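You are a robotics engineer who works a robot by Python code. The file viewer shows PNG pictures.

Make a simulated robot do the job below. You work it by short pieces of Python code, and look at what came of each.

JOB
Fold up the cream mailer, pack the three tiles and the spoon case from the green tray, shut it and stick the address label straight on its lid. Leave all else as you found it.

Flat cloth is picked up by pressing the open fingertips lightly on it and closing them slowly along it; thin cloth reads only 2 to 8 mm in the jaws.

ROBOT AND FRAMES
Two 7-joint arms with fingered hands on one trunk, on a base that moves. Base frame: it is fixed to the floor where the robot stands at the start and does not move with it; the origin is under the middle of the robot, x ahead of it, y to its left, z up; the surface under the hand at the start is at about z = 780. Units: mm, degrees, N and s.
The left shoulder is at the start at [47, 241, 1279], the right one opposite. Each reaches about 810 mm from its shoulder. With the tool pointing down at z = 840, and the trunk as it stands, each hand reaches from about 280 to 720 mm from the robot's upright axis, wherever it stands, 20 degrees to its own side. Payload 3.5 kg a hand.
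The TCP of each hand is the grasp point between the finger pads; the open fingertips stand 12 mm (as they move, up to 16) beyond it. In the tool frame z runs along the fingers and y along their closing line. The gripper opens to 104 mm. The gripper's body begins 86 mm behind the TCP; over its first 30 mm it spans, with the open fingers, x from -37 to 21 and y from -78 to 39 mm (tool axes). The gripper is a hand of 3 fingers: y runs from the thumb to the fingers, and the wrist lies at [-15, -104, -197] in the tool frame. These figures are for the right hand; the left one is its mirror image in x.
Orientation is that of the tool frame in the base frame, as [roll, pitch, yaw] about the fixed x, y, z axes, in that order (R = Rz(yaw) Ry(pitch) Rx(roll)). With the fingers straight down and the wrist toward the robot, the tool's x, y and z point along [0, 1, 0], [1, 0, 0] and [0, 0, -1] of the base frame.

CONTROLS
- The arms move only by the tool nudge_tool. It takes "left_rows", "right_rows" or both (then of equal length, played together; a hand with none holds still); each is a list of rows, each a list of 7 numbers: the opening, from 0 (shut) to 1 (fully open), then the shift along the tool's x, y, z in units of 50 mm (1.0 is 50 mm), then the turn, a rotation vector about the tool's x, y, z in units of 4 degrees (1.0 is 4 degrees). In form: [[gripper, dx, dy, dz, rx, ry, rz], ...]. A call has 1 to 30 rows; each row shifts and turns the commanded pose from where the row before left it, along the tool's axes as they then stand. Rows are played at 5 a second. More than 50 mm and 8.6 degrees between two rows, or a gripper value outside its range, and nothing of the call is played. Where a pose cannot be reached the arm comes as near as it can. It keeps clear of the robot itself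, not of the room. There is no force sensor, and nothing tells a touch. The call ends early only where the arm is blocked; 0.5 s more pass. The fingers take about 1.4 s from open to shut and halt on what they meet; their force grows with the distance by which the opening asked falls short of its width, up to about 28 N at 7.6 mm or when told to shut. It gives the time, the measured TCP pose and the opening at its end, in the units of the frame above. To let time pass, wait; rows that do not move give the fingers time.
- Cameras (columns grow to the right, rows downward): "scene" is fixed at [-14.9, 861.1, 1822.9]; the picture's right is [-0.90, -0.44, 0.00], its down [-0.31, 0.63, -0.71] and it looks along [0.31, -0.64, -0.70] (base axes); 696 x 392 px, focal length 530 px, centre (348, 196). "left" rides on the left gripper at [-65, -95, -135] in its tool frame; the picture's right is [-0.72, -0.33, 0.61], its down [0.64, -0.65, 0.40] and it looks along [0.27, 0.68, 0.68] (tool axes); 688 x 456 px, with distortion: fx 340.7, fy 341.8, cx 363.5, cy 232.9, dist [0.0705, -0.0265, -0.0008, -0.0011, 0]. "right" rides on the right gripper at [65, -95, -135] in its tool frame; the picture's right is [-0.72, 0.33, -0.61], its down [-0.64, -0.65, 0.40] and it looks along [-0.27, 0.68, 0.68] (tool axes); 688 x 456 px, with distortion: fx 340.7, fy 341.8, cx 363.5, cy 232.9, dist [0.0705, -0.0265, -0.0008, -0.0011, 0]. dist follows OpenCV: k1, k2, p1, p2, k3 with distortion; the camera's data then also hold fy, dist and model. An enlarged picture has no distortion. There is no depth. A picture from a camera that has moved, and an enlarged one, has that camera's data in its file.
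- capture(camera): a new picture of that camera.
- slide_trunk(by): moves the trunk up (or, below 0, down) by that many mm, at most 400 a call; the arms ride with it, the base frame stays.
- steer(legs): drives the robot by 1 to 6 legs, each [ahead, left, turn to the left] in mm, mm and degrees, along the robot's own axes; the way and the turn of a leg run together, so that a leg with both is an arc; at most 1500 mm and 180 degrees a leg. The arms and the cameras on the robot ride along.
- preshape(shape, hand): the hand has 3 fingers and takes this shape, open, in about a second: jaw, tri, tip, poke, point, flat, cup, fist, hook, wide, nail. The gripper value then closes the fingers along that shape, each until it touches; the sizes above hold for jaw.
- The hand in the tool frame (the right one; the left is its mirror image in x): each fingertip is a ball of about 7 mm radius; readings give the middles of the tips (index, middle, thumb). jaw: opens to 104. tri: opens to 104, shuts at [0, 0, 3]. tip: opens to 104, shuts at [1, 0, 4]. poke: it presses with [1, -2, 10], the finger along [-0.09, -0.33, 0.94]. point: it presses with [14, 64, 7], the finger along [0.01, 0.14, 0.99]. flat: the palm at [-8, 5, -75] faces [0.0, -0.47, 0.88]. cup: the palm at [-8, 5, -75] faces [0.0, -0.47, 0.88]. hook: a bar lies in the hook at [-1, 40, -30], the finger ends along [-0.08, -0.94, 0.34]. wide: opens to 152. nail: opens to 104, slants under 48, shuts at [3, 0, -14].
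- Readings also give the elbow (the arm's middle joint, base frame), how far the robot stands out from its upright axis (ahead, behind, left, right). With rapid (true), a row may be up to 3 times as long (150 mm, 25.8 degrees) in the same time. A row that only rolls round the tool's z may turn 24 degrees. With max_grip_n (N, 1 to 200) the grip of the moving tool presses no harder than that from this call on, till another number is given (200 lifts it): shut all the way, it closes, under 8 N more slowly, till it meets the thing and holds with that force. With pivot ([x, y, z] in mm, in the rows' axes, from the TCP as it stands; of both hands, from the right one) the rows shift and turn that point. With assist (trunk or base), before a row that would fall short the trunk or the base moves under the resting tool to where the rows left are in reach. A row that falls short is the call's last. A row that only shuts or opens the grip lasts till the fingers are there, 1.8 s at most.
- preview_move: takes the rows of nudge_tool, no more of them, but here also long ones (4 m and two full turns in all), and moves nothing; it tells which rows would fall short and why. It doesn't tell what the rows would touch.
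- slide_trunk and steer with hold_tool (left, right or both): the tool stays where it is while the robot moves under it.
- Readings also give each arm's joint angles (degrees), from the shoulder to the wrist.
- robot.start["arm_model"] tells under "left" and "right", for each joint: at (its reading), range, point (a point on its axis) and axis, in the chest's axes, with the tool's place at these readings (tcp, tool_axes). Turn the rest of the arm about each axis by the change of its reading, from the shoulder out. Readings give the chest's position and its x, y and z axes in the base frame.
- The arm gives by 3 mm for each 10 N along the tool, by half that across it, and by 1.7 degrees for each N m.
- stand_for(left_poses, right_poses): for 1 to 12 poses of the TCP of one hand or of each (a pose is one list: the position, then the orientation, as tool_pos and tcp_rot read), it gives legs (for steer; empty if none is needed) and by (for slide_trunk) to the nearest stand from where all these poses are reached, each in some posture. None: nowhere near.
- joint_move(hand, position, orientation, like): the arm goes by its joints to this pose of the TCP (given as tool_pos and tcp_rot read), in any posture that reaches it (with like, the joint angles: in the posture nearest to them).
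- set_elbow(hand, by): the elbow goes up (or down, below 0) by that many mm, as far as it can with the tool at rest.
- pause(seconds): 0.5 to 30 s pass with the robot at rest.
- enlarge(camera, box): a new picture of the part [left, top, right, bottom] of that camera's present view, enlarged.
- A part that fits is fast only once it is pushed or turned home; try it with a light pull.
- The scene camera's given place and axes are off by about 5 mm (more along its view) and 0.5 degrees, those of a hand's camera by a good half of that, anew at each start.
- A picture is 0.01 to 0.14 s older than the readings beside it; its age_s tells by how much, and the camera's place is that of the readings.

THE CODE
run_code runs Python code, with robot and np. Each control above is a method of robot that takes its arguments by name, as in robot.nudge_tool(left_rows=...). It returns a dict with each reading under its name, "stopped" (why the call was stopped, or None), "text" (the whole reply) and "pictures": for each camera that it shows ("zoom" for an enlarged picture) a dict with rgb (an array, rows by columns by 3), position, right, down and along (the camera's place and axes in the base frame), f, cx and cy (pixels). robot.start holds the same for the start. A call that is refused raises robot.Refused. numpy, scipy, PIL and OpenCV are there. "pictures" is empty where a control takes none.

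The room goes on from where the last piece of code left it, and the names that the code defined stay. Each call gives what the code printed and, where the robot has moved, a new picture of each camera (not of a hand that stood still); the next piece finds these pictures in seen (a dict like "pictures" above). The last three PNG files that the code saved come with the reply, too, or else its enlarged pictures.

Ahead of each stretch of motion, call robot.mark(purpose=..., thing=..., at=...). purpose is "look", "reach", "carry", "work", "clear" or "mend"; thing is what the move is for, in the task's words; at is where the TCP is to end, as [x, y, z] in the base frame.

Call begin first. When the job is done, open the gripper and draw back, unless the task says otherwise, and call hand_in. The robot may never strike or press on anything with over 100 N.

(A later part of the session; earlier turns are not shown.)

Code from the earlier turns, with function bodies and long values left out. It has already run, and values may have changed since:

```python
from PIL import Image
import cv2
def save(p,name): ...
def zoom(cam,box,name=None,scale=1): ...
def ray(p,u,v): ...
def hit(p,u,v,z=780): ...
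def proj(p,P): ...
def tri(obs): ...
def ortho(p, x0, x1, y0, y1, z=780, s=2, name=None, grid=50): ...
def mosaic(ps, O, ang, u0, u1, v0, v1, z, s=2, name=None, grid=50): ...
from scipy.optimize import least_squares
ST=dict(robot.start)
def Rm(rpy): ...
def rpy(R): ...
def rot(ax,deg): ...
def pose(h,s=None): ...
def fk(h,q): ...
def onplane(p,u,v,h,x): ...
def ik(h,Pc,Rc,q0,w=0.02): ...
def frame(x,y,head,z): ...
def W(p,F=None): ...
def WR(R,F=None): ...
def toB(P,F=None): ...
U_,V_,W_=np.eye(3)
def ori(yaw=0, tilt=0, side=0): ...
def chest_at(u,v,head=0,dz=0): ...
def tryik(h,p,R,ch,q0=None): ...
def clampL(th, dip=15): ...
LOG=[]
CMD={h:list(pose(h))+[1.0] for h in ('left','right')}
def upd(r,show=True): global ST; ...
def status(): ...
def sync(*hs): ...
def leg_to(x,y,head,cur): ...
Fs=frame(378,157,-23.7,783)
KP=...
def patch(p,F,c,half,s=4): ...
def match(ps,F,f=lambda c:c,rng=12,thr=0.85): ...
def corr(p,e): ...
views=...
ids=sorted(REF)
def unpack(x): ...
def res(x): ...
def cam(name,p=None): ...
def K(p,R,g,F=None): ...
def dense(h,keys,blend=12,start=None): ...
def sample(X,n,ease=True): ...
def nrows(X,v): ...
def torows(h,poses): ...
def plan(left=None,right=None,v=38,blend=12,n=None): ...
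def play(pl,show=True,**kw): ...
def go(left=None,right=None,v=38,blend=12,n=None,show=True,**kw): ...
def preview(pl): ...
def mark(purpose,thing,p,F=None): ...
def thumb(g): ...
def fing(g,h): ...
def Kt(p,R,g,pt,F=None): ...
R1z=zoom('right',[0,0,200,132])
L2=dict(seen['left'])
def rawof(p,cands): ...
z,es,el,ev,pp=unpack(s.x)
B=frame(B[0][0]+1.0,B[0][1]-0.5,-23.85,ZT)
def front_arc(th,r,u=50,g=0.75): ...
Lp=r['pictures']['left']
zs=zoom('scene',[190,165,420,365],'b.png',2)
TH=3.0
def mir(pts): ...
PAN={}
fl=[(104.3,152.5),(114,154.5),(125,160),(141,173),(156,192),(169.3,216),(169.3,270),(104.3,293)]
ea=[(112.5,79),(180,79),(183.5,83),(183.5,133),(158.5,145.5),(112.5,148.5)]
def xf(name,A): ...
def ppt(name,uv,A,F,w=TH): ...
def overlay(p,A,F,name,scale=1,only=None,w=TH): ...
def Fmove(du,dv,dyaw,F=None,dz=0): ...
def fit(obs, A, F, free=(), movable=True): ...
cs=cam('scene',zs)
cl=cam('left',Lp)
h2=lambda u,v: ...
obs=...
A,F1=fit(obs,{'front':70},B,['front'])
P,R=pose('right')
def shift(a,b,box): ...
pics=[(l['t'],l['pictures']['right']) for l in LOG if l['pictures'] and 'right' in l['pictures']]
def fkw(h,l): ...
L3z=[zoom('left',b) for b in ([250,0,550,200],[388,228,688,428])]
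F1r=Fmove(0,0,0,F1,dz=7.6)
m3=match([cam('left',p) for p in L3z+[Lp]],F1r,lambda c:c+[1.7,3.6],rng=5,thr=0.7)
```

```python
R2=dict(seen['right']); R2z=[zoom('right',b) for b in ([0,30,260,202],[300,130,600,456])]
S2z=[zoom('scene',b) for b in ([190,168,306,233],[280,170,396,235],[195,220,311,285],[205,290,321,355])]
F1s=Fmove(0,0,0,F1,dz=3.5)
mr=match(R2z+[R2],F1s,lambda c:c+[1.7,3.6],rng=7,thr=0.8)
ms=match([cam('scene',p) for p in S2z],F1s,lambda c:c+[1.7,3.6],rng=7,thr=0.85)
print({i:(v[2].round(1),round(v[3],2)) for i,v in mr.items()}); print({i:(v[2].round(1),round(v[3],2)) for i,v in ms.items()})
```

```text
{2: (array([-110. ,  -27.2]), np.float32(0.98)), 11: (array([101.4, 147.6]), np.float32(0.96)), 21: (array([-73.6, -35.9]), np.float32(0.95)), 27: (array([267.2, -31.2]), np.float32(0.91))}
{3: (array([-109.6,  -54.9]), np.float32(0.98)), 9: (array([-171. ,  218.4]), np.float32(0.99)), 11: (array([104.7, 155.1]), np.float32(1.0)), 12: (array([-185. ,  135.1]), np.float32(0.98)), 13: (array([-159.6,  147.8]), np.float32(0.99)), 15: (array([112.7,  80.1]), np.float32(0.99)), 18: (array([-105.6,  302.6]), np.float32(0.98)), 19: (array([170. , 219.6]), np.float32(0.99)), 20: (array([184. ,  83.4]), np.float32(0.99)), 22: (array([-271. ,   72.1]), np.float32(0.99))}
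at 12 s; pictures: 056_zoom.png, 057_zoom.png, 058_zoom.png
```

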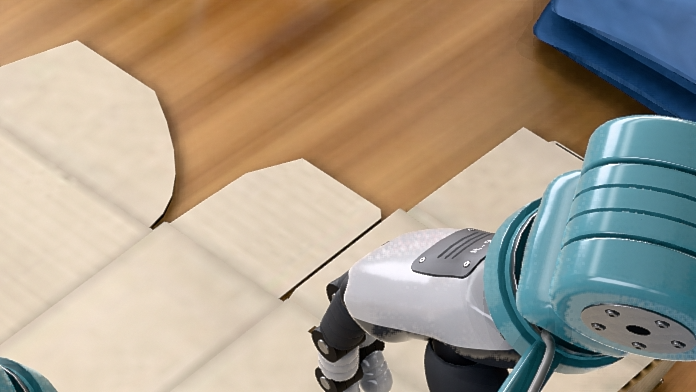

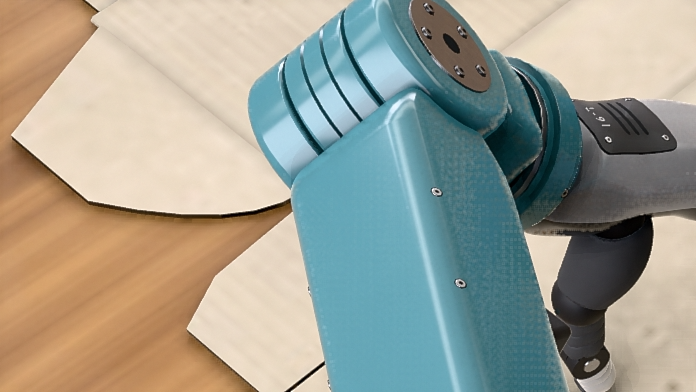

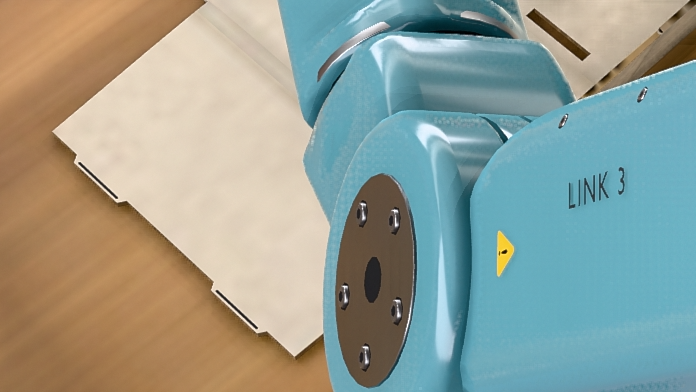

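```python
LAY={i:toB(W([*pp[ids.index(i)],0],Fs),frame(*W((8.4,-2.0,0),Fs)[:2],-23.85,783))[:2] for i in ids}
off=np.mean([LAY[i] for i in range(8)],0); LAY={i:v-off for i,v in LAY.items()}
VW=[(c,0,[(LAY[i],p,uv) for i,(p,uv) in ob.items()]) for c,ob in views]
VW.append(('right',0,[((268.6,70.5),R1z,(498,143)),((268.6,-70.5),R1z,(63,306))]))
VW.append(('left',1,[(LAY[i],rawof(v[0],L3z+[Lp]),v[1]) for i,v in m3.items() if v[3]>0.9]))
VW.append(('right',1,[(LAY[i],v[0],v[1]) for i,v in mr.items()]))
VW.append(('scene',1,[(LAY[i],rawof(v[0],S2z),v[1]) for i,v in ms.items()]))
def res2(x):
    z,sc=x[:2]; E=dict(scene=x[2:8],left=x[8:14],right=x[14:20]); Fp=x[20:26].reshape(2,3); ev=x[26:].reshape(-1,6)
    r=[[(z-784)/0.8],E['scene']/[4,4,7,.4,.4,.4],E['left']/[2.5,2.5,3,.25,.25,.25],E['right']/[2.5,2.5,3,.25,.25,.25],(ev/[1,1,1,.15,.15,.15]).ravel()]
    for k,(c,ep,ob) in enumerate(VW):
        e=E[c]+(ev[k] if c!='scene' else 0); F=Fmove(*Fp[ep],B)
        for q,p,uv in ob:
            P=W([q[0]*sc,q[1]*sc,z-780],F); qq=corr(p,e)
            r.append((proj(qq,P)-np.array(uv))*np.linalg.norm(P-qq['position'])/p['f']/0.4)
    return np.concatenate(r)
s=least_squares(res2,np.concatenate([[784,1],es,el,np.zeros(6),[0,0,0,-8,42,8],np.zeros(6*len(VW))]),loss='soft_l1'); x=s.x
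print(s.cost,x[:2],x[2:20].reshape(3,6).round(2),x[20:26].round(2),x[26:].reshape(-1,6).round(2),sep='\n')
print({i:(LAY[i]*x[1]).round(1) for i in (0,1,4,7,8,10,14,16,18,20,22,24,26)})
```

```text
12.853301811231669
[784.09106053   1.00146114]
[[ 4.01  0.25  0.33  0.32  0.1  -0.08]
 [ 3.01  1.73  2.5   0.08  0.25 -0.09]
 [ 1.39 -0.68 -2.36  0.26 -0.11 -0.02]]
[-3.000e-02 -5.700e-01  9.000e-02 -1.073e+01  4.072e+01  7.940e+00]
[[ 0.    0.   -0.   -0.    0.   -0.  ]
 [ 0.46 -0.48  0.55  0.01 -0.01 -0.01]
 [-0.35  0.48 -0.69  0.04  0.06 -0.01]
 [-0.24 -0.55 -0.12  0.03 -0.02 -0.02]
 [-0.2  -0.21 -0.97  0.04 -0.08  0.06]
 [ 0.51  1.02  0.47 -0.05  0.03  0.  ]
 [ 0.43  0.1   0.56  0.03  0.03 -0.07]
 [-0.    0.    0.    0.    0.   -0.  ]]
{0: array([-108.8,   55.8]), 1: array([-108.8,   24.6]), 4: array([108.9,  56.2]), 7: array([108.7, -55.9]), 8: array([-170.1,  270.4]), 10: array([-104.4,  152.8]), 14: array([-113. ,   77.9]), 16: array([-113.2,  -78.3]), 18: array([-104.6,  300.5]), 20: array([184. ,  81.6]), 22: array([-269.8,   70.6]), 24: array([-190.9,   77.5]), 26: array([269.9, -70.4])}
at 12 s; pictures: none, as the robot has not moved
```

```python
CAL=dict(scene=x[2:8].copy(),left=x[8:14].copy(),right=x[14:20].copy())
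TH=3.5; ZT=780.5
F1=Fmove(-10.73,40.72,7.94,B,dz=0.5); B=F1
sc=1.003
for n,(a,b,c,d) in list(PAN.items()): PAN[n]=(a,None if b is None else tuple(sc*np.array(b)),c,[tuple(sc*np.array(q)) for q in d])
cl=cam('left',Lp)
A,_=fit([(cl,'front',(-112.9,-151.5),(598,140)),(cl,'front',(-10.5,-151.5),(379,52))],{'front':70},B,['front'],movable=False)
P,R=pose('right'); tb=toB(P+R@np.array(ST['right_fingertips'][2])); print(tb)
Rr=B[1].T@CMD['right'][1]
def fa(th,r,u,R,g=0.75):
    t=np.radians(th); p=(u,-76.7-r*np.cos(t)-9*np.sin(t),1.75+r*np.sin(t)-9*np.cos(t))
    return Kt(p,R,g,thumb(g))
mark('mend','cream mailer',(42,-100,40))
go(right=[fa(52,67,42,ori(-8,8)),fa(40,66,42,ori(-8,16)),fa(28,64,42,ori(-8,24))],v=20,blend=3)
```

```text
shift [0. 0. 0.] {'front': np.float64(67.6)} res mm [0.3 1.1]
[  44.91478631 -113.74390864   57.98360641]
left B [-52.9 -18.7  14.5] err [1.5 0.7 4. ] rerr [-0.1 -0.4 -0. ] w 62.2 q [35, 13, -33, 66, 62, -73, -74] tips [[-7.5, 37.8, 4.0], [10.7, 38.2, 3.9], [-0.1, -38.3, 3.4]]
right B [ 48.9 -96.8  46.4] err [ 1.1 -0.4  1.4] rerr [0.1 0.2 0.1] w 78.1 q [0, 5, -49, 100, 128, 57, -115] tips [[6.0, 46.2, 3.9], [-11.0, 45.9, 3.7], [0.6, -47.2, 3.2]]
t 14.6 chest [ -21. -461.  501.]
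at 15 s; pictures: scene, right
```

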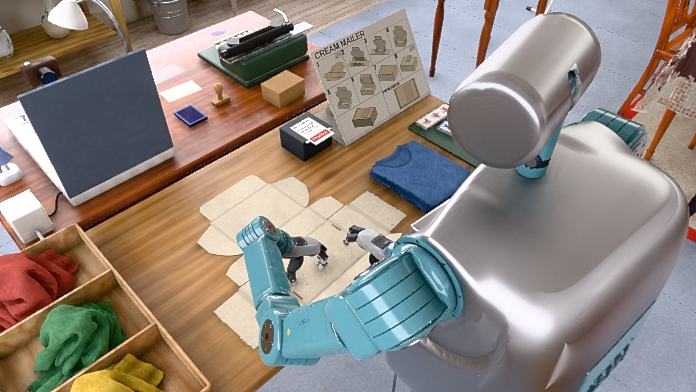

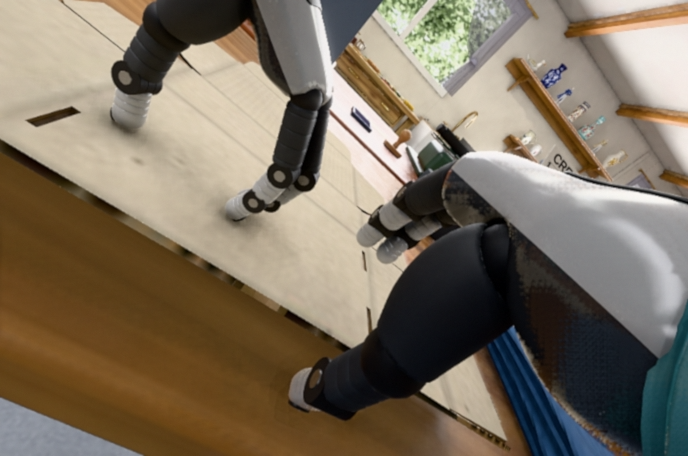

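```python
def snap(c):
    return cam(c,robot.capture(camera=c)['pictures'][c])
cl=snap('left')
overlay(cl,{'front':50},B,'a.png',2,only=['base','front','efL','efR']); overlay(cam('right'),{'front':50},B,'b.png',2,only=['base','front','efL','efR'])
```

```text
at 15 s; pictures: a.png, b.png
```

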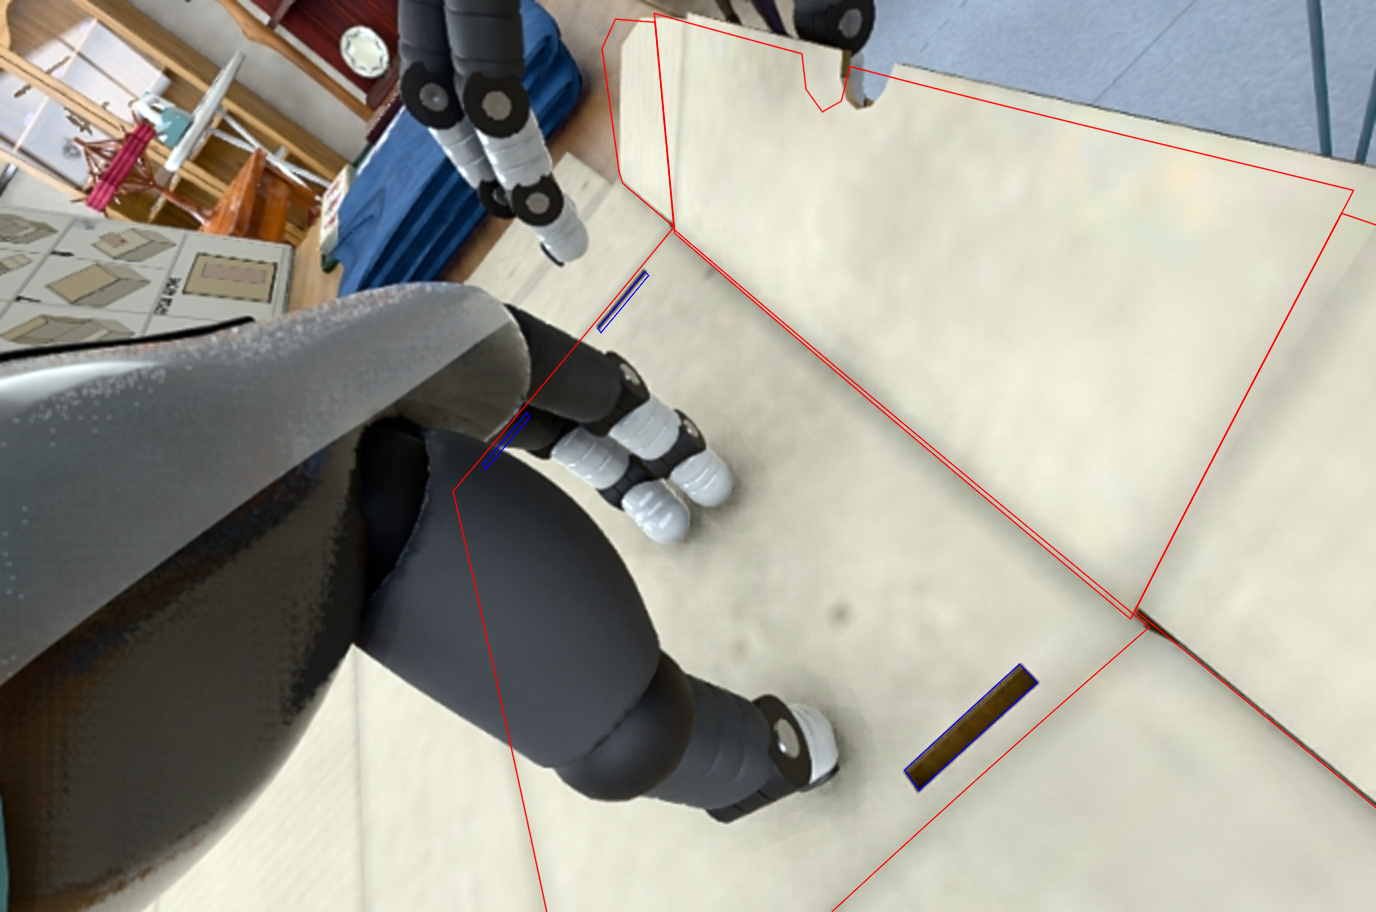

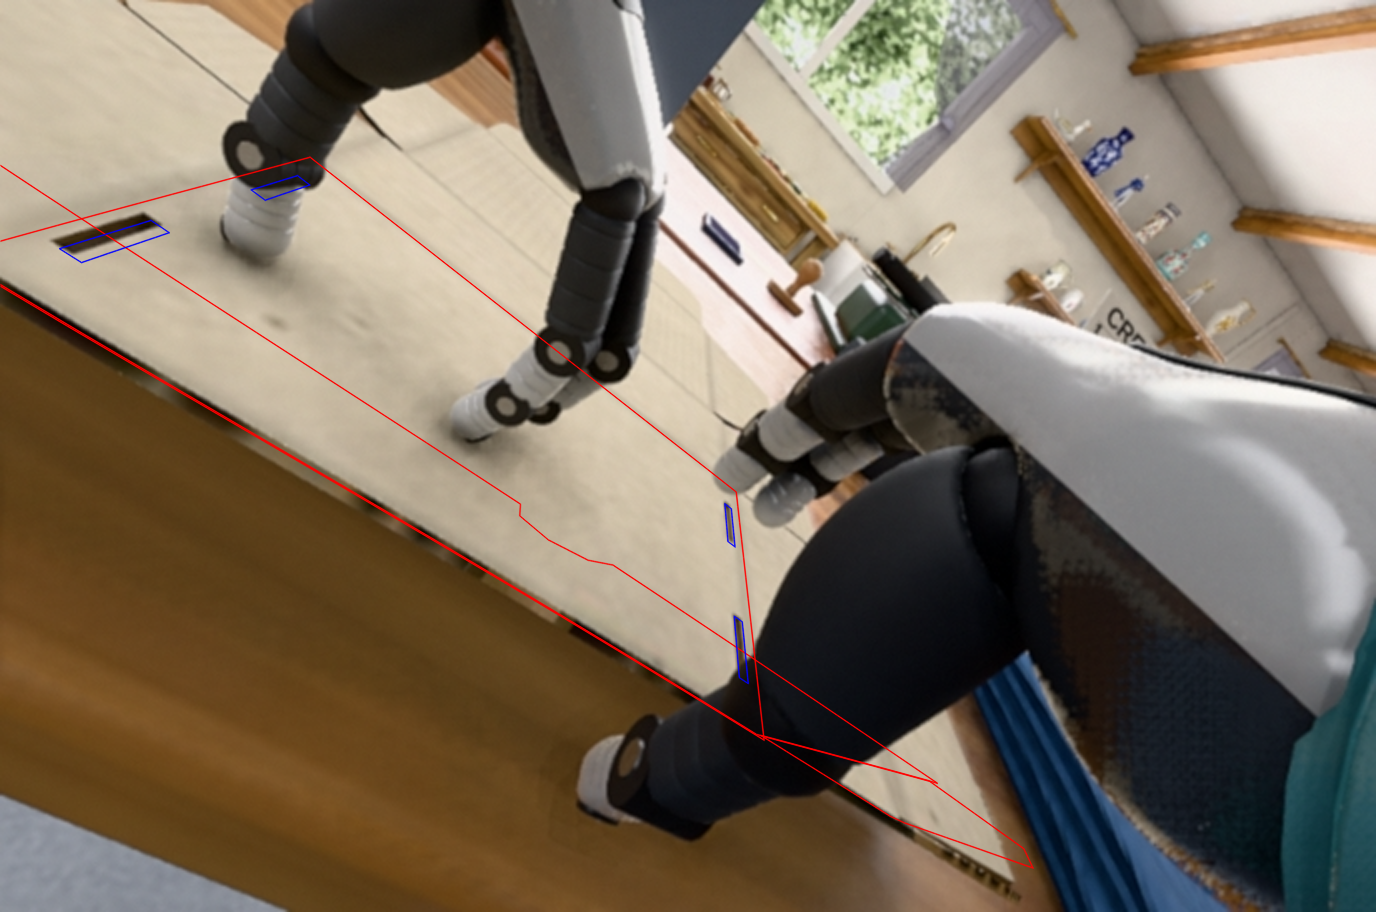

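```python
A,_=fit([(cl,'front',(10.5,-151.5),h2(842,49)),(cl,'front',(-10.5,-151.5),h2(894,66)),(cl,'front',(112.9,-151.5),h2(688,14))],{'front':40},B,['front'],movable=False)
P,R=pose('right'); tb=toB(P+R@np.array(ST['right_fingertips'][2])); print(tb, np.degrees(np.arctan2(tb[2]-1.75,-76.7-tb[1])+np.arcsin(9/np.hypot(tb[2]-1.75,-76.7-tb[1]))))
zoom('right',[250,300,420,412],'a.png',1.5); zoom('left',[380,0,520,92],'b.png',1.5);
```

```text
shift [0. 0. 0.] {'front': np.float64(40.7)} res mm [0.9 0.9 1.1]
[  42.45858185 -138.07673277   24.20796251] 28.01289858997742
at 15 s; pictures: a.png, b.png
```

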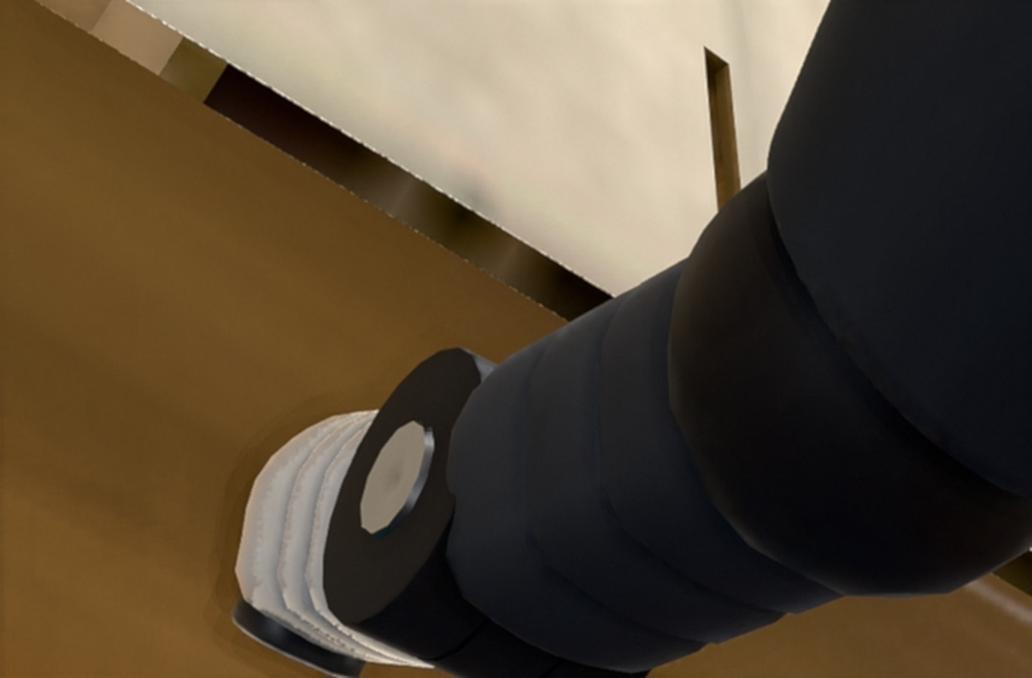

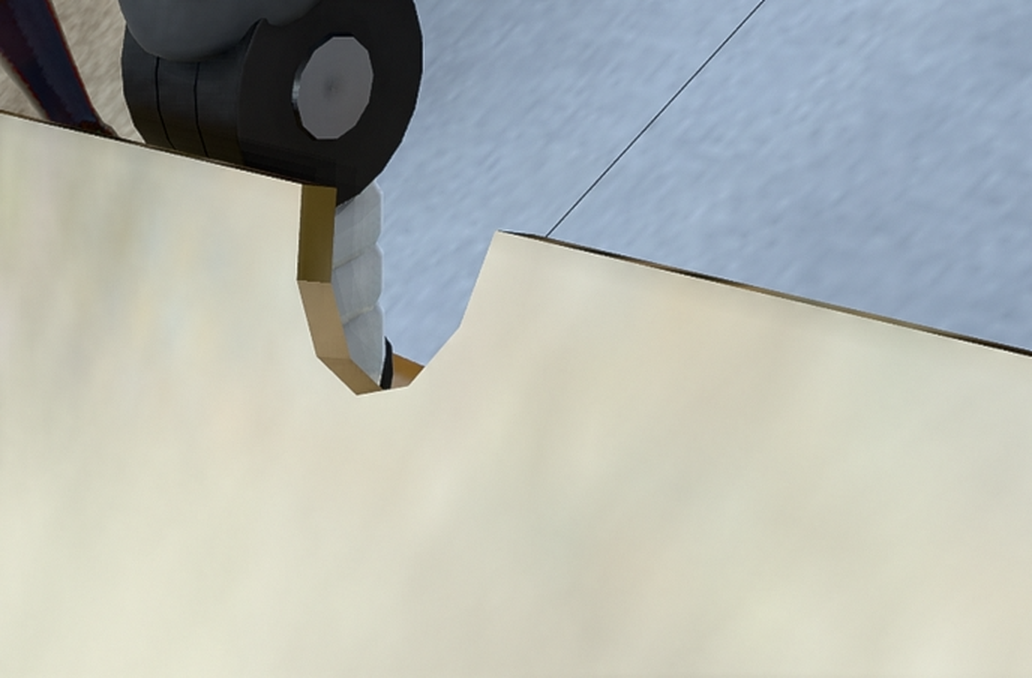

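```python
def chest():
    return np.array(ST['chest position']),np.array(ST['chest axes']).T
def ikw(h,key,q0=None,w=0.02):
    c,C=chest(); return ik(h,C.T@(key[0]-c),C.T@key[1],ST[h+'_joint angles'] if q0 is None else q0,w)
def fkB(h,q):
    c,C=chest(); p,R,pts,_=fk(h,q); return toB(C@p+c),B[1].T@C@R,toB(pts@C.T+c)
k0=K((100,-135,105),ori(-8,35),0.3); q0,e,a=ikw('right',k0); print(q0.round(),e,a,fkB('right',q0)[2][[3,5]].round())
for k1 in [K((45,-165,70),ori(20,30),0),K((60,-165,80),ori(25,35),0)]:
    q1,e,a=ikw('right',k1,[-5,0,-25,105,0,-50,0]); print(q1.round(),e,a)
    for t in np.linspace(0,1,7):
        p,R,pts=fkB('right',q0+t*(q1-q0)); print('  ',p.round(),'wr',pts[5].round(),'elb',pts[3].round(),'cam',(p+R@[65,-95,-135]).round())
print(fkB('left',ST['left_joint angles'])[2][[3,5]].round())
```

```text
[ -10.   17.  -50.  118.  116.   56. -110.] 0.0026274364479332794 0.0008471064983801576 [[ 281. -536.  209.]
 [  87. -334.  207.]]
[-25.   6. -27. 117.  -6. -22.  -3.] 0.0033053407149286323 0.0018246815009183624
   [ 100. -135.  105.] wr [  87. -334.  207.] elb [ 281. -536.  209.] cam [  14. -280.  161.]
   [  83. -111.  168.] wr [  91. -332.  206.] elb [ 271. -546.  209.] cam [  11. -272.  185.]
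   [  54. -111.  209.] wr [  96. -330.  204.] elb [ 260. -557.  210.] cam [   7. -281.  195.]
   [  21. -122.  214.] wr [ 101. -330.  201.] elb [ 250. -567.  212.] cam [   6. -297.  191.]
   [   0. -136.  184.] wr [ 108. -331.  198.] elb [ 239. -578.  215.] cam [  10. -313.  177.]
   [   6. -149.  130.] wr [ 116. -334.  193.] elb [ 229. -588.  219.] cam [  20. -324.  159.]
   [  45. -165.   70.] wr [ 124. -337.  189.] elb [ 219. -598.  223.] cam [  35. -328.  139.]
[-22.  16. -29. 117.   1. -15.  -1.] 0.0037642153911820507 0.002066468671570916
   [ 100. -135.  105.] wr [  87. -334.  207.] elb [ 281. -536.  209.] cam [  14. -280.  161.]
   [  92. -112.  162.] wr [  98. -332.  203.] elb [ 280. -545.  211.] cam [  18. -273.  180.]
   [  68. -112.  200.] wr [ 108. -332.  199.] elb [ 278. -554.  213.] cam [  20. -282.  189.]
   [  40. -123.  208.] wr [ 120. -332.  195.] elb [ 277. -563.  215.] cam [  24. -299.  185.]
   [  21. -139.  183.] wr [ 132. -333.  190.] elb [ 276. -572.  218.] cam [  34. -316.  171.]
   [  26. -153.  135.] wr [ 145. -335.  186.] elb [ 274. -581.  221.] cam [  48. -328.  154.]
   [  60. -165.   80.] wr [ 158. -339.  182.] elb [ 273. -590.  224.] cam [  67. -333.  136.]
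[[-288. -232.  255.]
 [-157.   12.  212.]]
at 15 s; pictures: none, as the robot has not moved
```

```python
Rp=ori(30,45)
k1=Kt((50,-175,50),ori(30,38),0.4,thumb(.4))
q1,e,a=ikw('right',k1,[-15,10,-25,110,20,-30,-20]); print(q1.round(),e,a)
q=q1
for th in (40,70,100,130):
    q,e,a=ikw('right',fa(th,60,15,Rp,0.4),q); print(th,q.round(),round(e,1))
mark('mend','cream mailer',(-8,40,6))
pl=plan(left=[K((-52,-17,34),ori(-96),0.7),K((-10,40,36),ori(-90),1.0),K((-8,40,22),ori(-90),1.0)],right=[K((55,-112,80),ori(-8,28),0.7),(k0[0],k0[1],0.4)],v=30,blend=8)
r=preview(pl)
if 'short' not in r['text']:
    play(pl,False)
    go(left=[K((-8,40,6),ori(-90),1.0)],n=3)
    r=robot.joint_move(hand='right',position=[float(v) for v in k1[0]],orientation=[float(v) for v in rpy(k1[1])],like=[float(v) for v in q1])
    CMD['right']=[k1[0],k1[1],0.4]; upd(r)
```

```text
[-18.  16. -31. 111.  22. -10. -21.] 0.002172864085583557 0.0015744619176730837
40 [ -8.  13. -38.  96.  22.   3. -20.] 0.0
70 [ -5.  11. -36.  98.  23.  -2. -19.] 0.0
100 [ -0.  10. -36.  96.  24.  -4. -18.] 0.0
130 [  6.  10. -38.  88.  26.  -2. -17.] 0.0
6 every row is in reach
left fingertips at the last pose, as now bent (base frame): [[439.0, 105.0, 798.0], [456.0, 100.0, 798.0], [467.0, 177.0, 799.0]]
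right fingertips at the last pose, as now bent (base frame): [[297.0, 72.0, 909.0], [290.0, 57.0, 909.0], [224.0, 98.0, 857.0]]
left B [-8.2 42.  12.1] err [-0.2  2.   6.1] rerr [-0.  -1.2 -0.4] w 96.9 q [48, 2, -32, 38, 61, -64, -78] tips [[-5.9, 56.8, 2.9], [9.6, 58.5, 3.0], [0.3, -58.7, 1.9]]
right B [ 100.4 -135.3  105.2] err [ 0.4 -0.3  0.2] rerr [-0.1  0.   0.3] w 40.4 q [-9, 18, -50, 118, 117, 56, -110] tips [[6.2, 27.1, 4.6], [-10.7, 28.2, 4.0], [-0.1, -28.7, 3.5]]
t 17.6 chest [ -22. -463.  500.]
left B [-8.4 42.1 12.2] err [-0.4  2.1  6.2] rerr [ 0.1 -1.2 -0.4] w 92.8 q [48, 2, -32, 38, 61, -64, -78] tips [[-5.9, 56.8, 2.9], [10.6, 60.1, 4.1], [-1.1, -56.2, 1.0]]
right B [  40.3 -157.2   69.3] err [ 0.7 -0.1 -0.1] rerr [ 0.   0.  -0.1] w 40.4 q [-18, 16, -31, 111, 22, -10, -21] tips [[6.2, 27.1, 4.6], [-10.7, 28.2, 4.0], [-0.1, -28.7, 3.5]]
t 20.5 chest [ -21. -462.  499.]
at 21 s; pictures: scene, right, left
```

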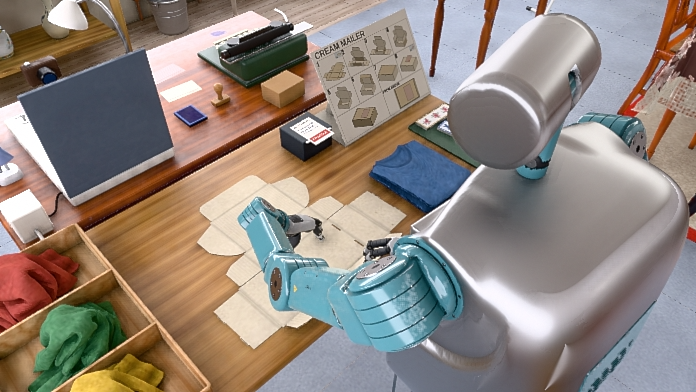

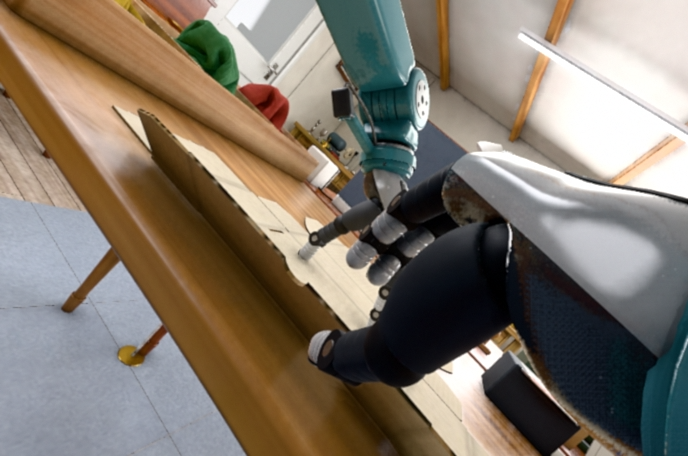

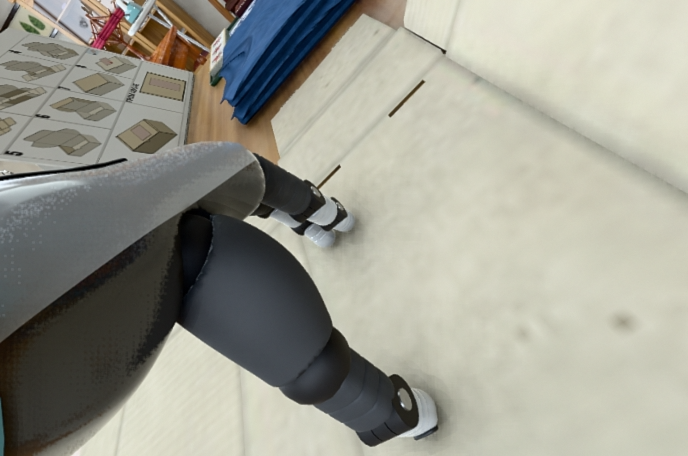

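```python
overlay(cam('right'),{'front':40},B,'a.png',2,only=['base','front','efL','efR']); overlay(cam('left'),{'front':40},B,'b.png',2,only=['base','front','efL','efR','sideR','inR'])
```

```text
at 21 s; pictures: a.png, b.png
```

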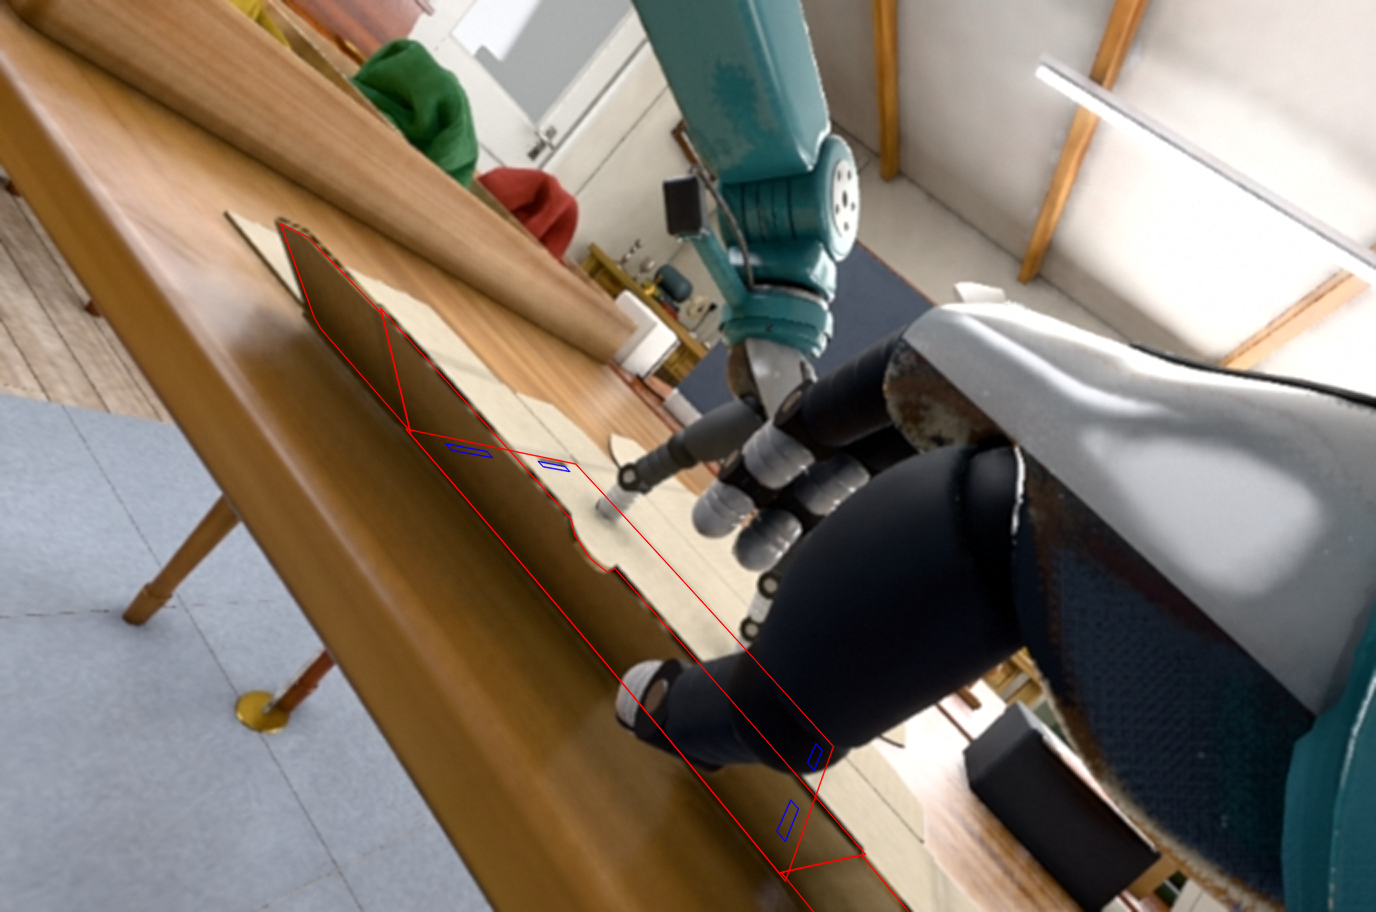

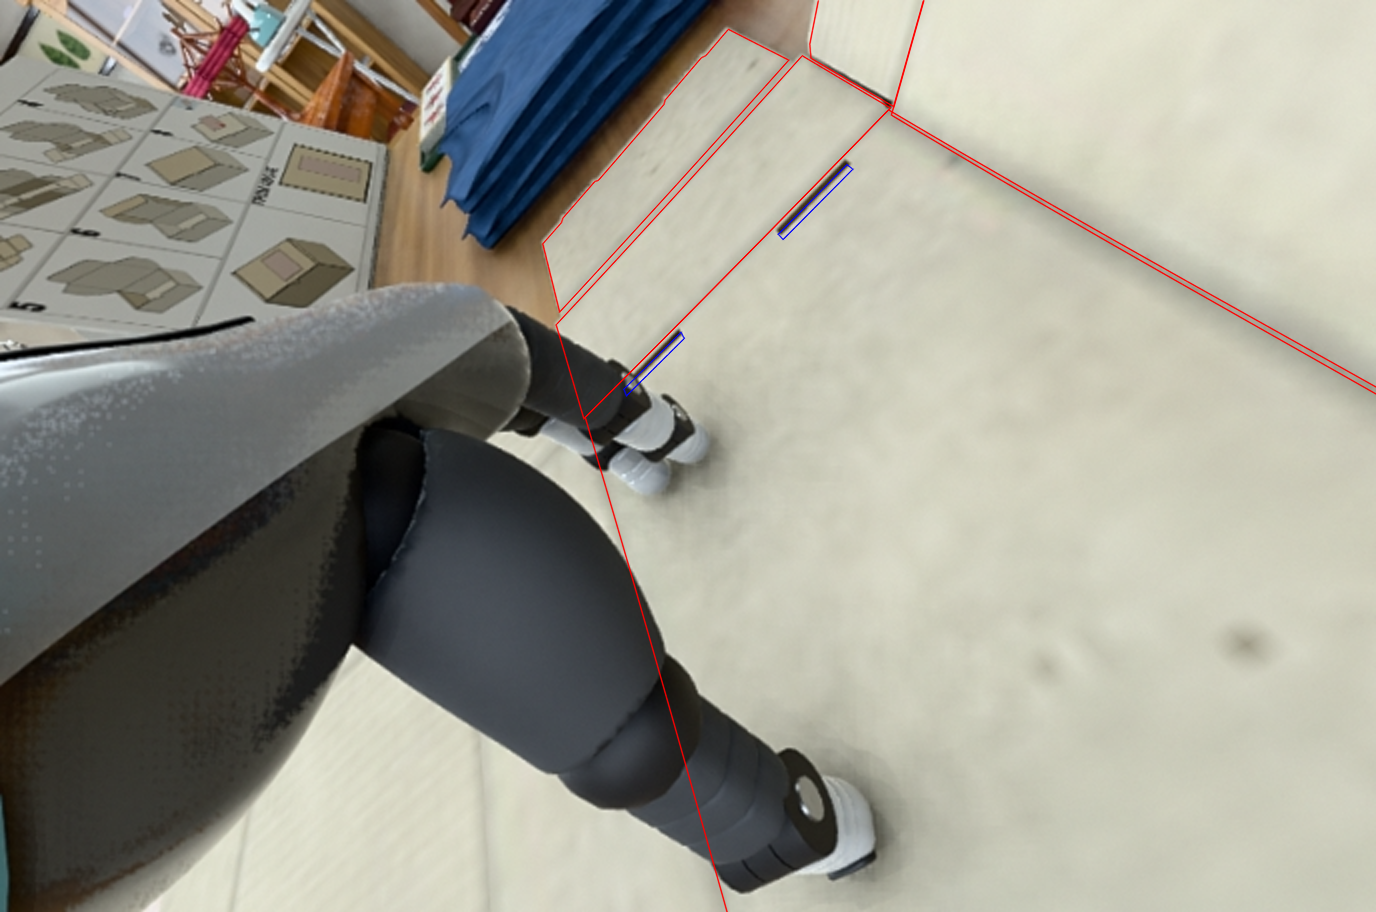

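```python
Rp=ori(25,30)
mark('work','cream mailer',(12,-20,68))
ks=[fa(30,66,24,Rp,0.4)]+[fa(t,np.interp(t,[40,80],[65,60]),24,Rp,0.4) for t in range(40,131,10)]
go(right=ks,v=18,blend=3)
```

```text
left B [-6.4 41.9 12.5] err [1.6 1.9 6.5] rerr [ 0.3 -0.9 -0.1] w 92.4 q [48, 2, -32, 38, 61, -64, -77] tips [[-5.9, 56.8, 2.9], [11.4, 58.9, 2.6], [0.3, -54.8, 1.9]]
right B [ 13.6 -24.7  72. ] err [-0.5 -0.7  2.2] rerr [-0.4 -0.2 -0.2] w 40.9 q [4, -1, -28, 95, 8, -28, -9] tips [[6.2, 27.1, 4.6], [-10.7, 28.2, 4.0], [-0.1, -28.7, 3.5]]
t 24.6 chest [ -21. -462.  499.]
at 25 s; pictures: scene, right
```

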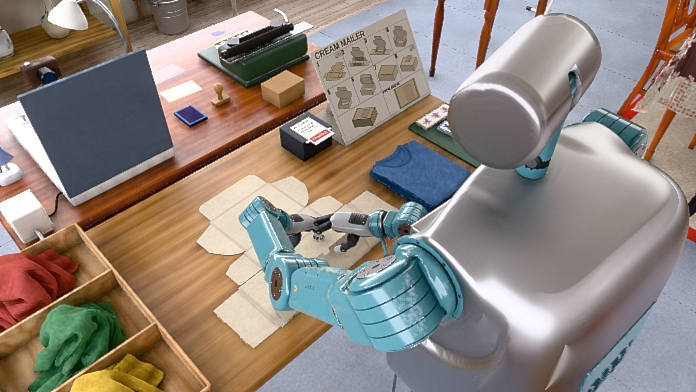

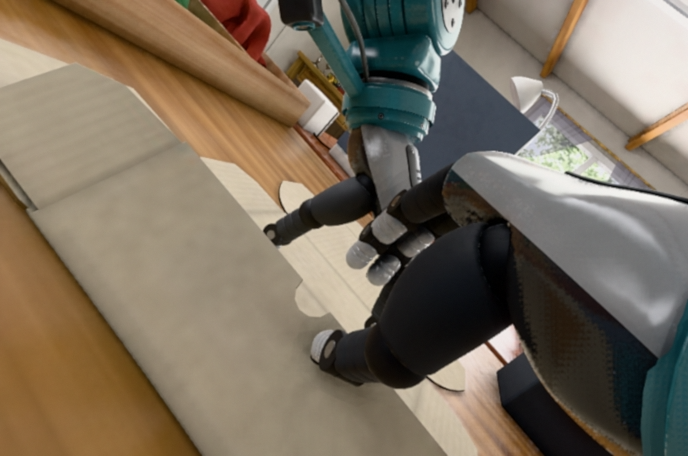

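```python
cl=snap('left'); overlay(cl,{'front':130},B,'a.png',2,only=['base','front','efL','efR','sideR','inR'])
overlay(cam('right'),{'front':130},B,'b.png',2,only=['base','front','efL','efR'],w=0)
mark('clear','cream mailer',(15,-90,75))
go(right=[fa(t,60,24,Rp,0.4) for t in (115,100,85,72)],v=18,blend=3)
cr=snap('right'); overlay(cr,{'front':90},B,'c.png',2,only=['base','front','efL','efR'],w=0)
```

```text
left B [-6.3 42.3 12.4] err [1.7 2.3 6.4] rerr [ 0.3 -1.2  0. ] w 102.6 q [47, 2, -32, 38, 61, -64, -77] tips [[-5.9, 56.8, 2.9], [11.5, 59.9, 2.8], [-0.2, -59.0, 2.1]]
right B [ 14.1 -83.1  73.1] err [-0.1 -0.4  0.8] rerr [ 0.  -0.1 -0.1] w 41.3 q [-7, 1, -29, 105, 4, -28, -10] tips [[6.2, 27.1, 4.6], [-10.7, 28.2, 4.0], [-0.6, -28.7, 3.1]]
t 28.3 chest [ -21. -461.  499.]
at 28 s; pictures: scene, right, left, a.png, b.png, c.png
```

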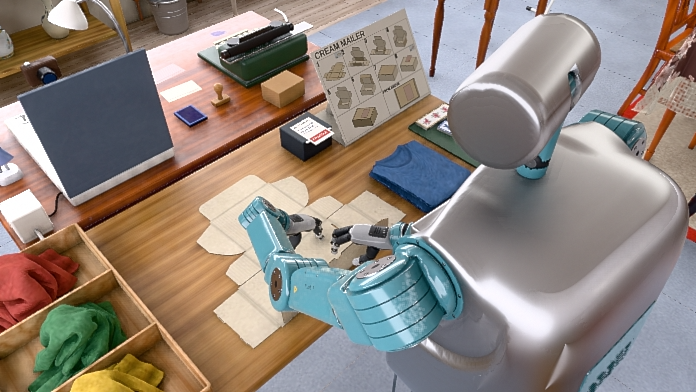

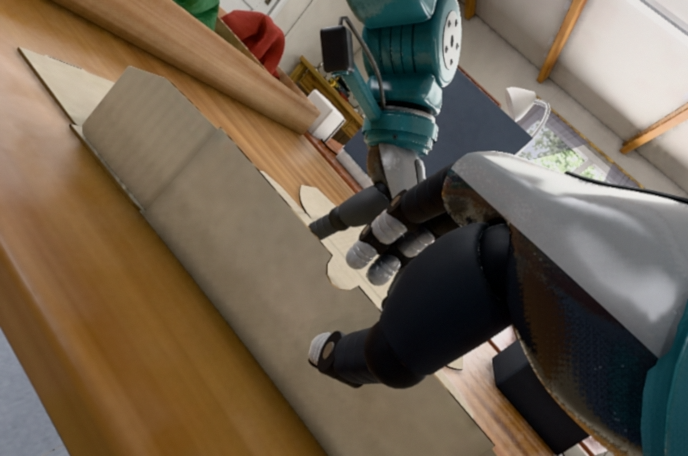

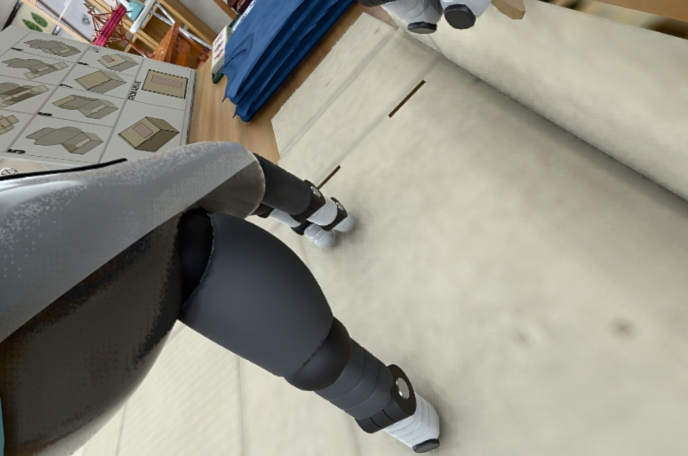

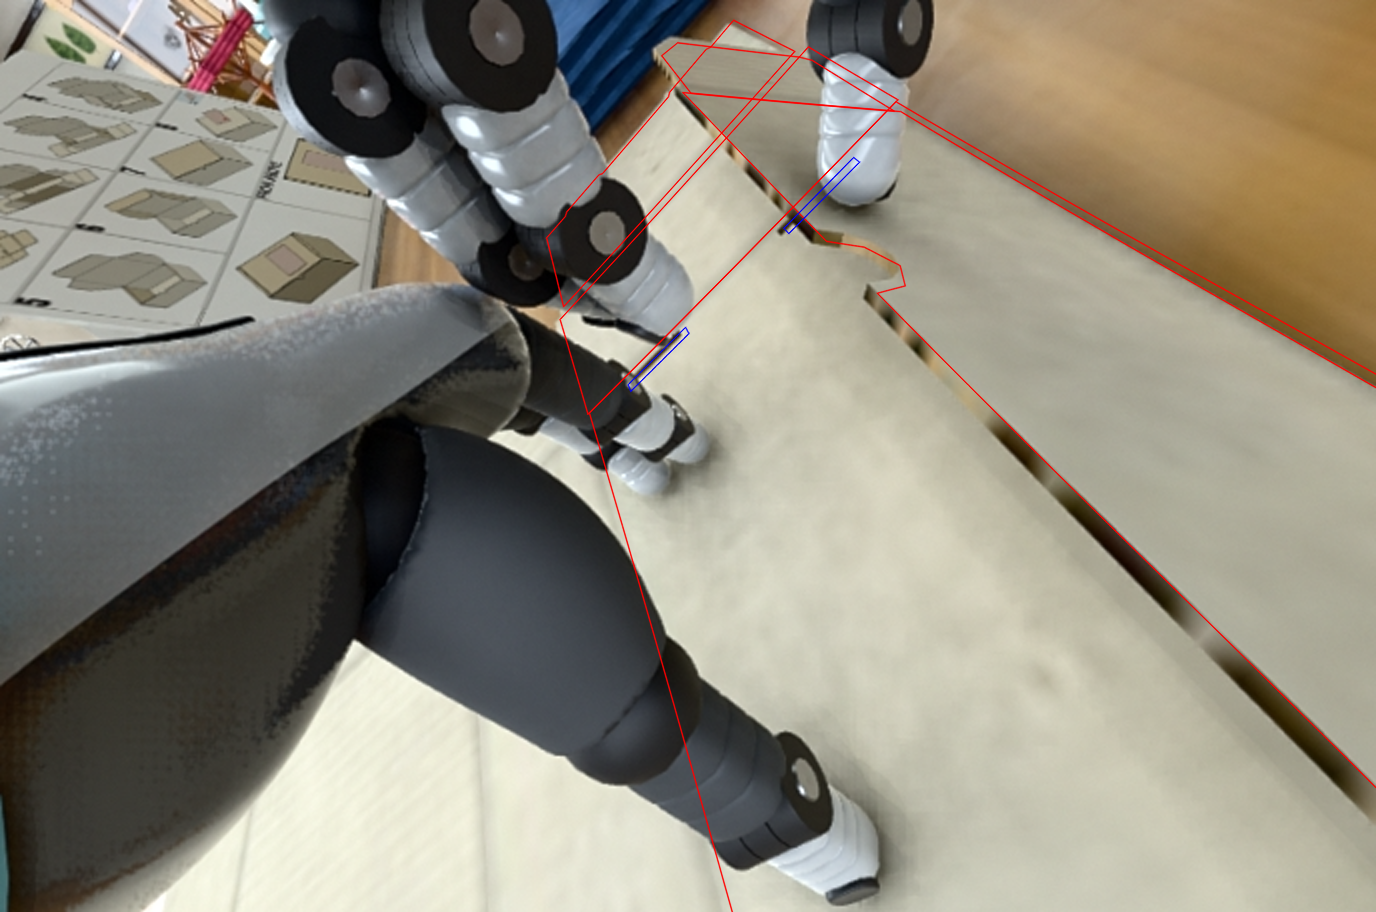

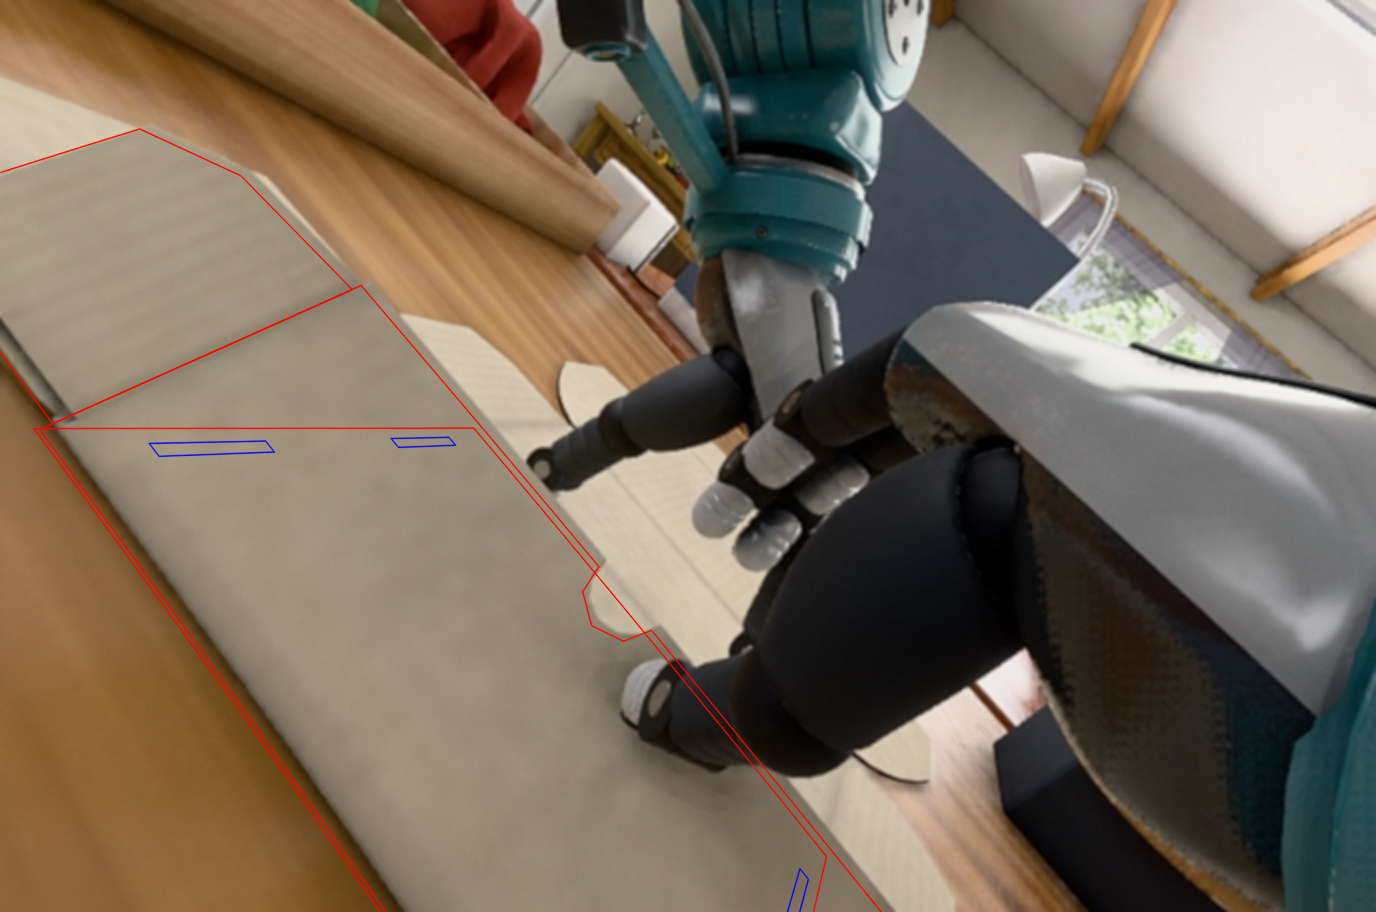

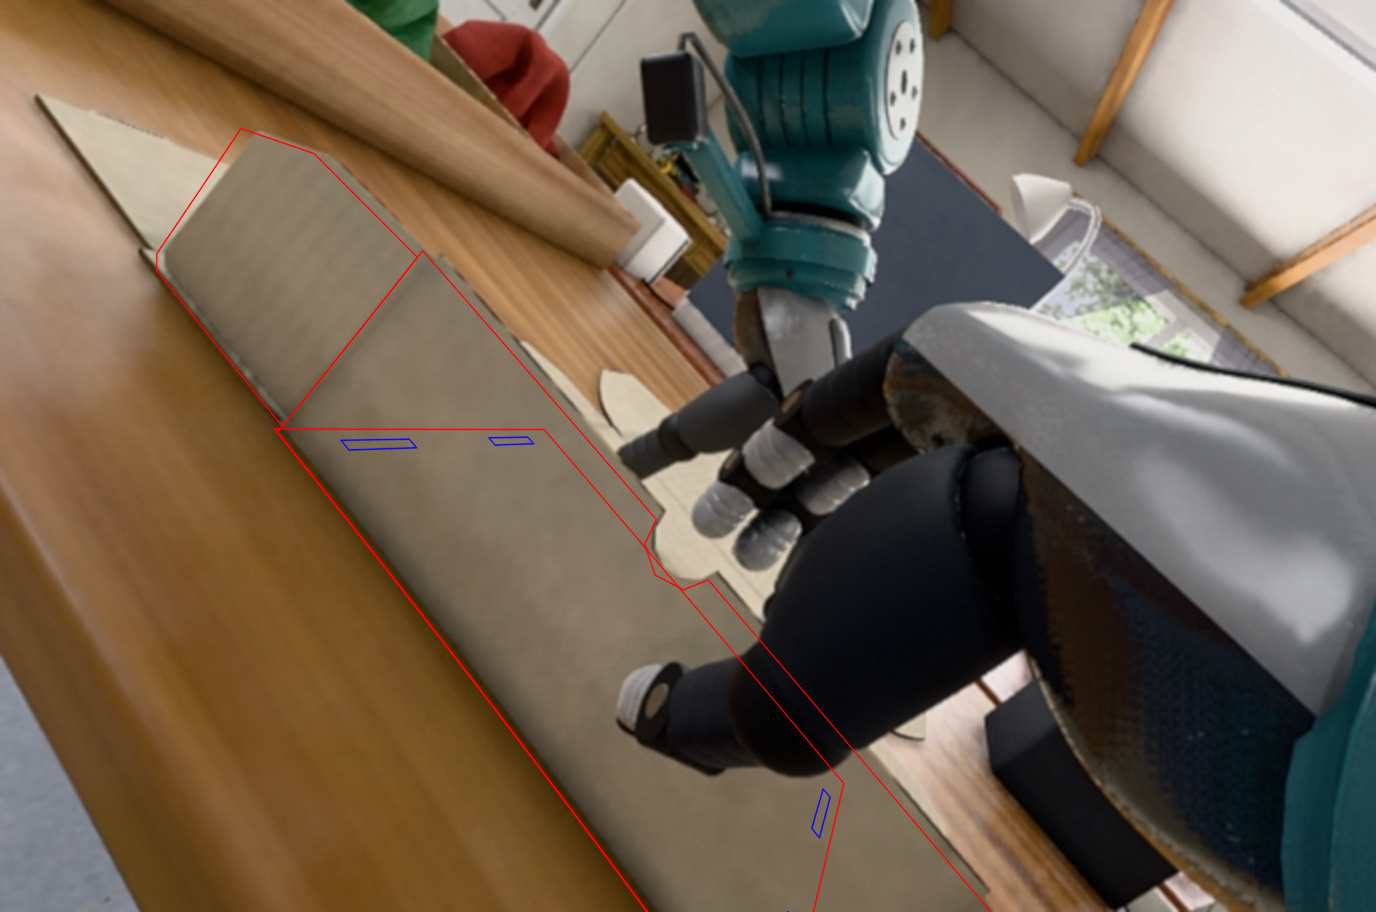

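```python
HH=TH/2
def xf(name,A):
    par,hp,ax,_=PAN[name]
    if par is None: return np.eye(3),np.zeros(3)
    R0,t0=xf(par,A); Rr=rot([*ax,0],A.get(name,0)); p=np.array([*hp,HH])
    return R0@Rr,t0+R0@(p-Rr@p)
cl2=cam('left'); cr130=None
for HH in (1.75,3.5):
    print('HH',HH)
    fit([(cl,'front',(-10.5,-151.5),h2(864,297)),(cl,'front',(-10.5,-151.5),h2(870,285),0),(cl,'front',(10.5,-151.5),h2(815,231),0),(cl,'front',(112.9,-151.5),h2(677,88),0)],{'front':130},B,['front'],movable=False)
    fit([(cr,'front',(-10.5,-151.5),h2(660,512),0),(cr,'front',(10.5,-151.5),h2(716,575),0),(cr,'front',(-112.9,-151.5),h2(438,256),0),(cl2,'front',(-10.5,-151.5),(532,2),3.5)][:3],{'front':95},B,['front'],movable=False)
HH=3.5
overlay(cl2,{'front':96},B,'a.png',2,only=['base','front','efL','efR'])
zq=zoom('right',[50,50,230,230]); overlay(cam('right',zq),{'front':96},B,'b.png',2,only=['base','front','efL','sideL'],w=0)
```

```text
HH 1.75
shift [0. 0. 0.] {'front': np.float64(131.4)} res mm [2.  1.5 2.6 1.9]
shift [0. 0. 0.] {'front': np.float64(94.7)} res mm [1.7 0.4 0.3]
HH 3.5
shift [0. 0. 0.] {'front': np.float64(133.4)} res mm [1.  0.3 1.3 0.7]
shift [0. 0. 0.] {'front': np.float64(94.8)} res mm [1.9 1.1 2.2]
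at 28 s; pictures: a.png, b.png
```

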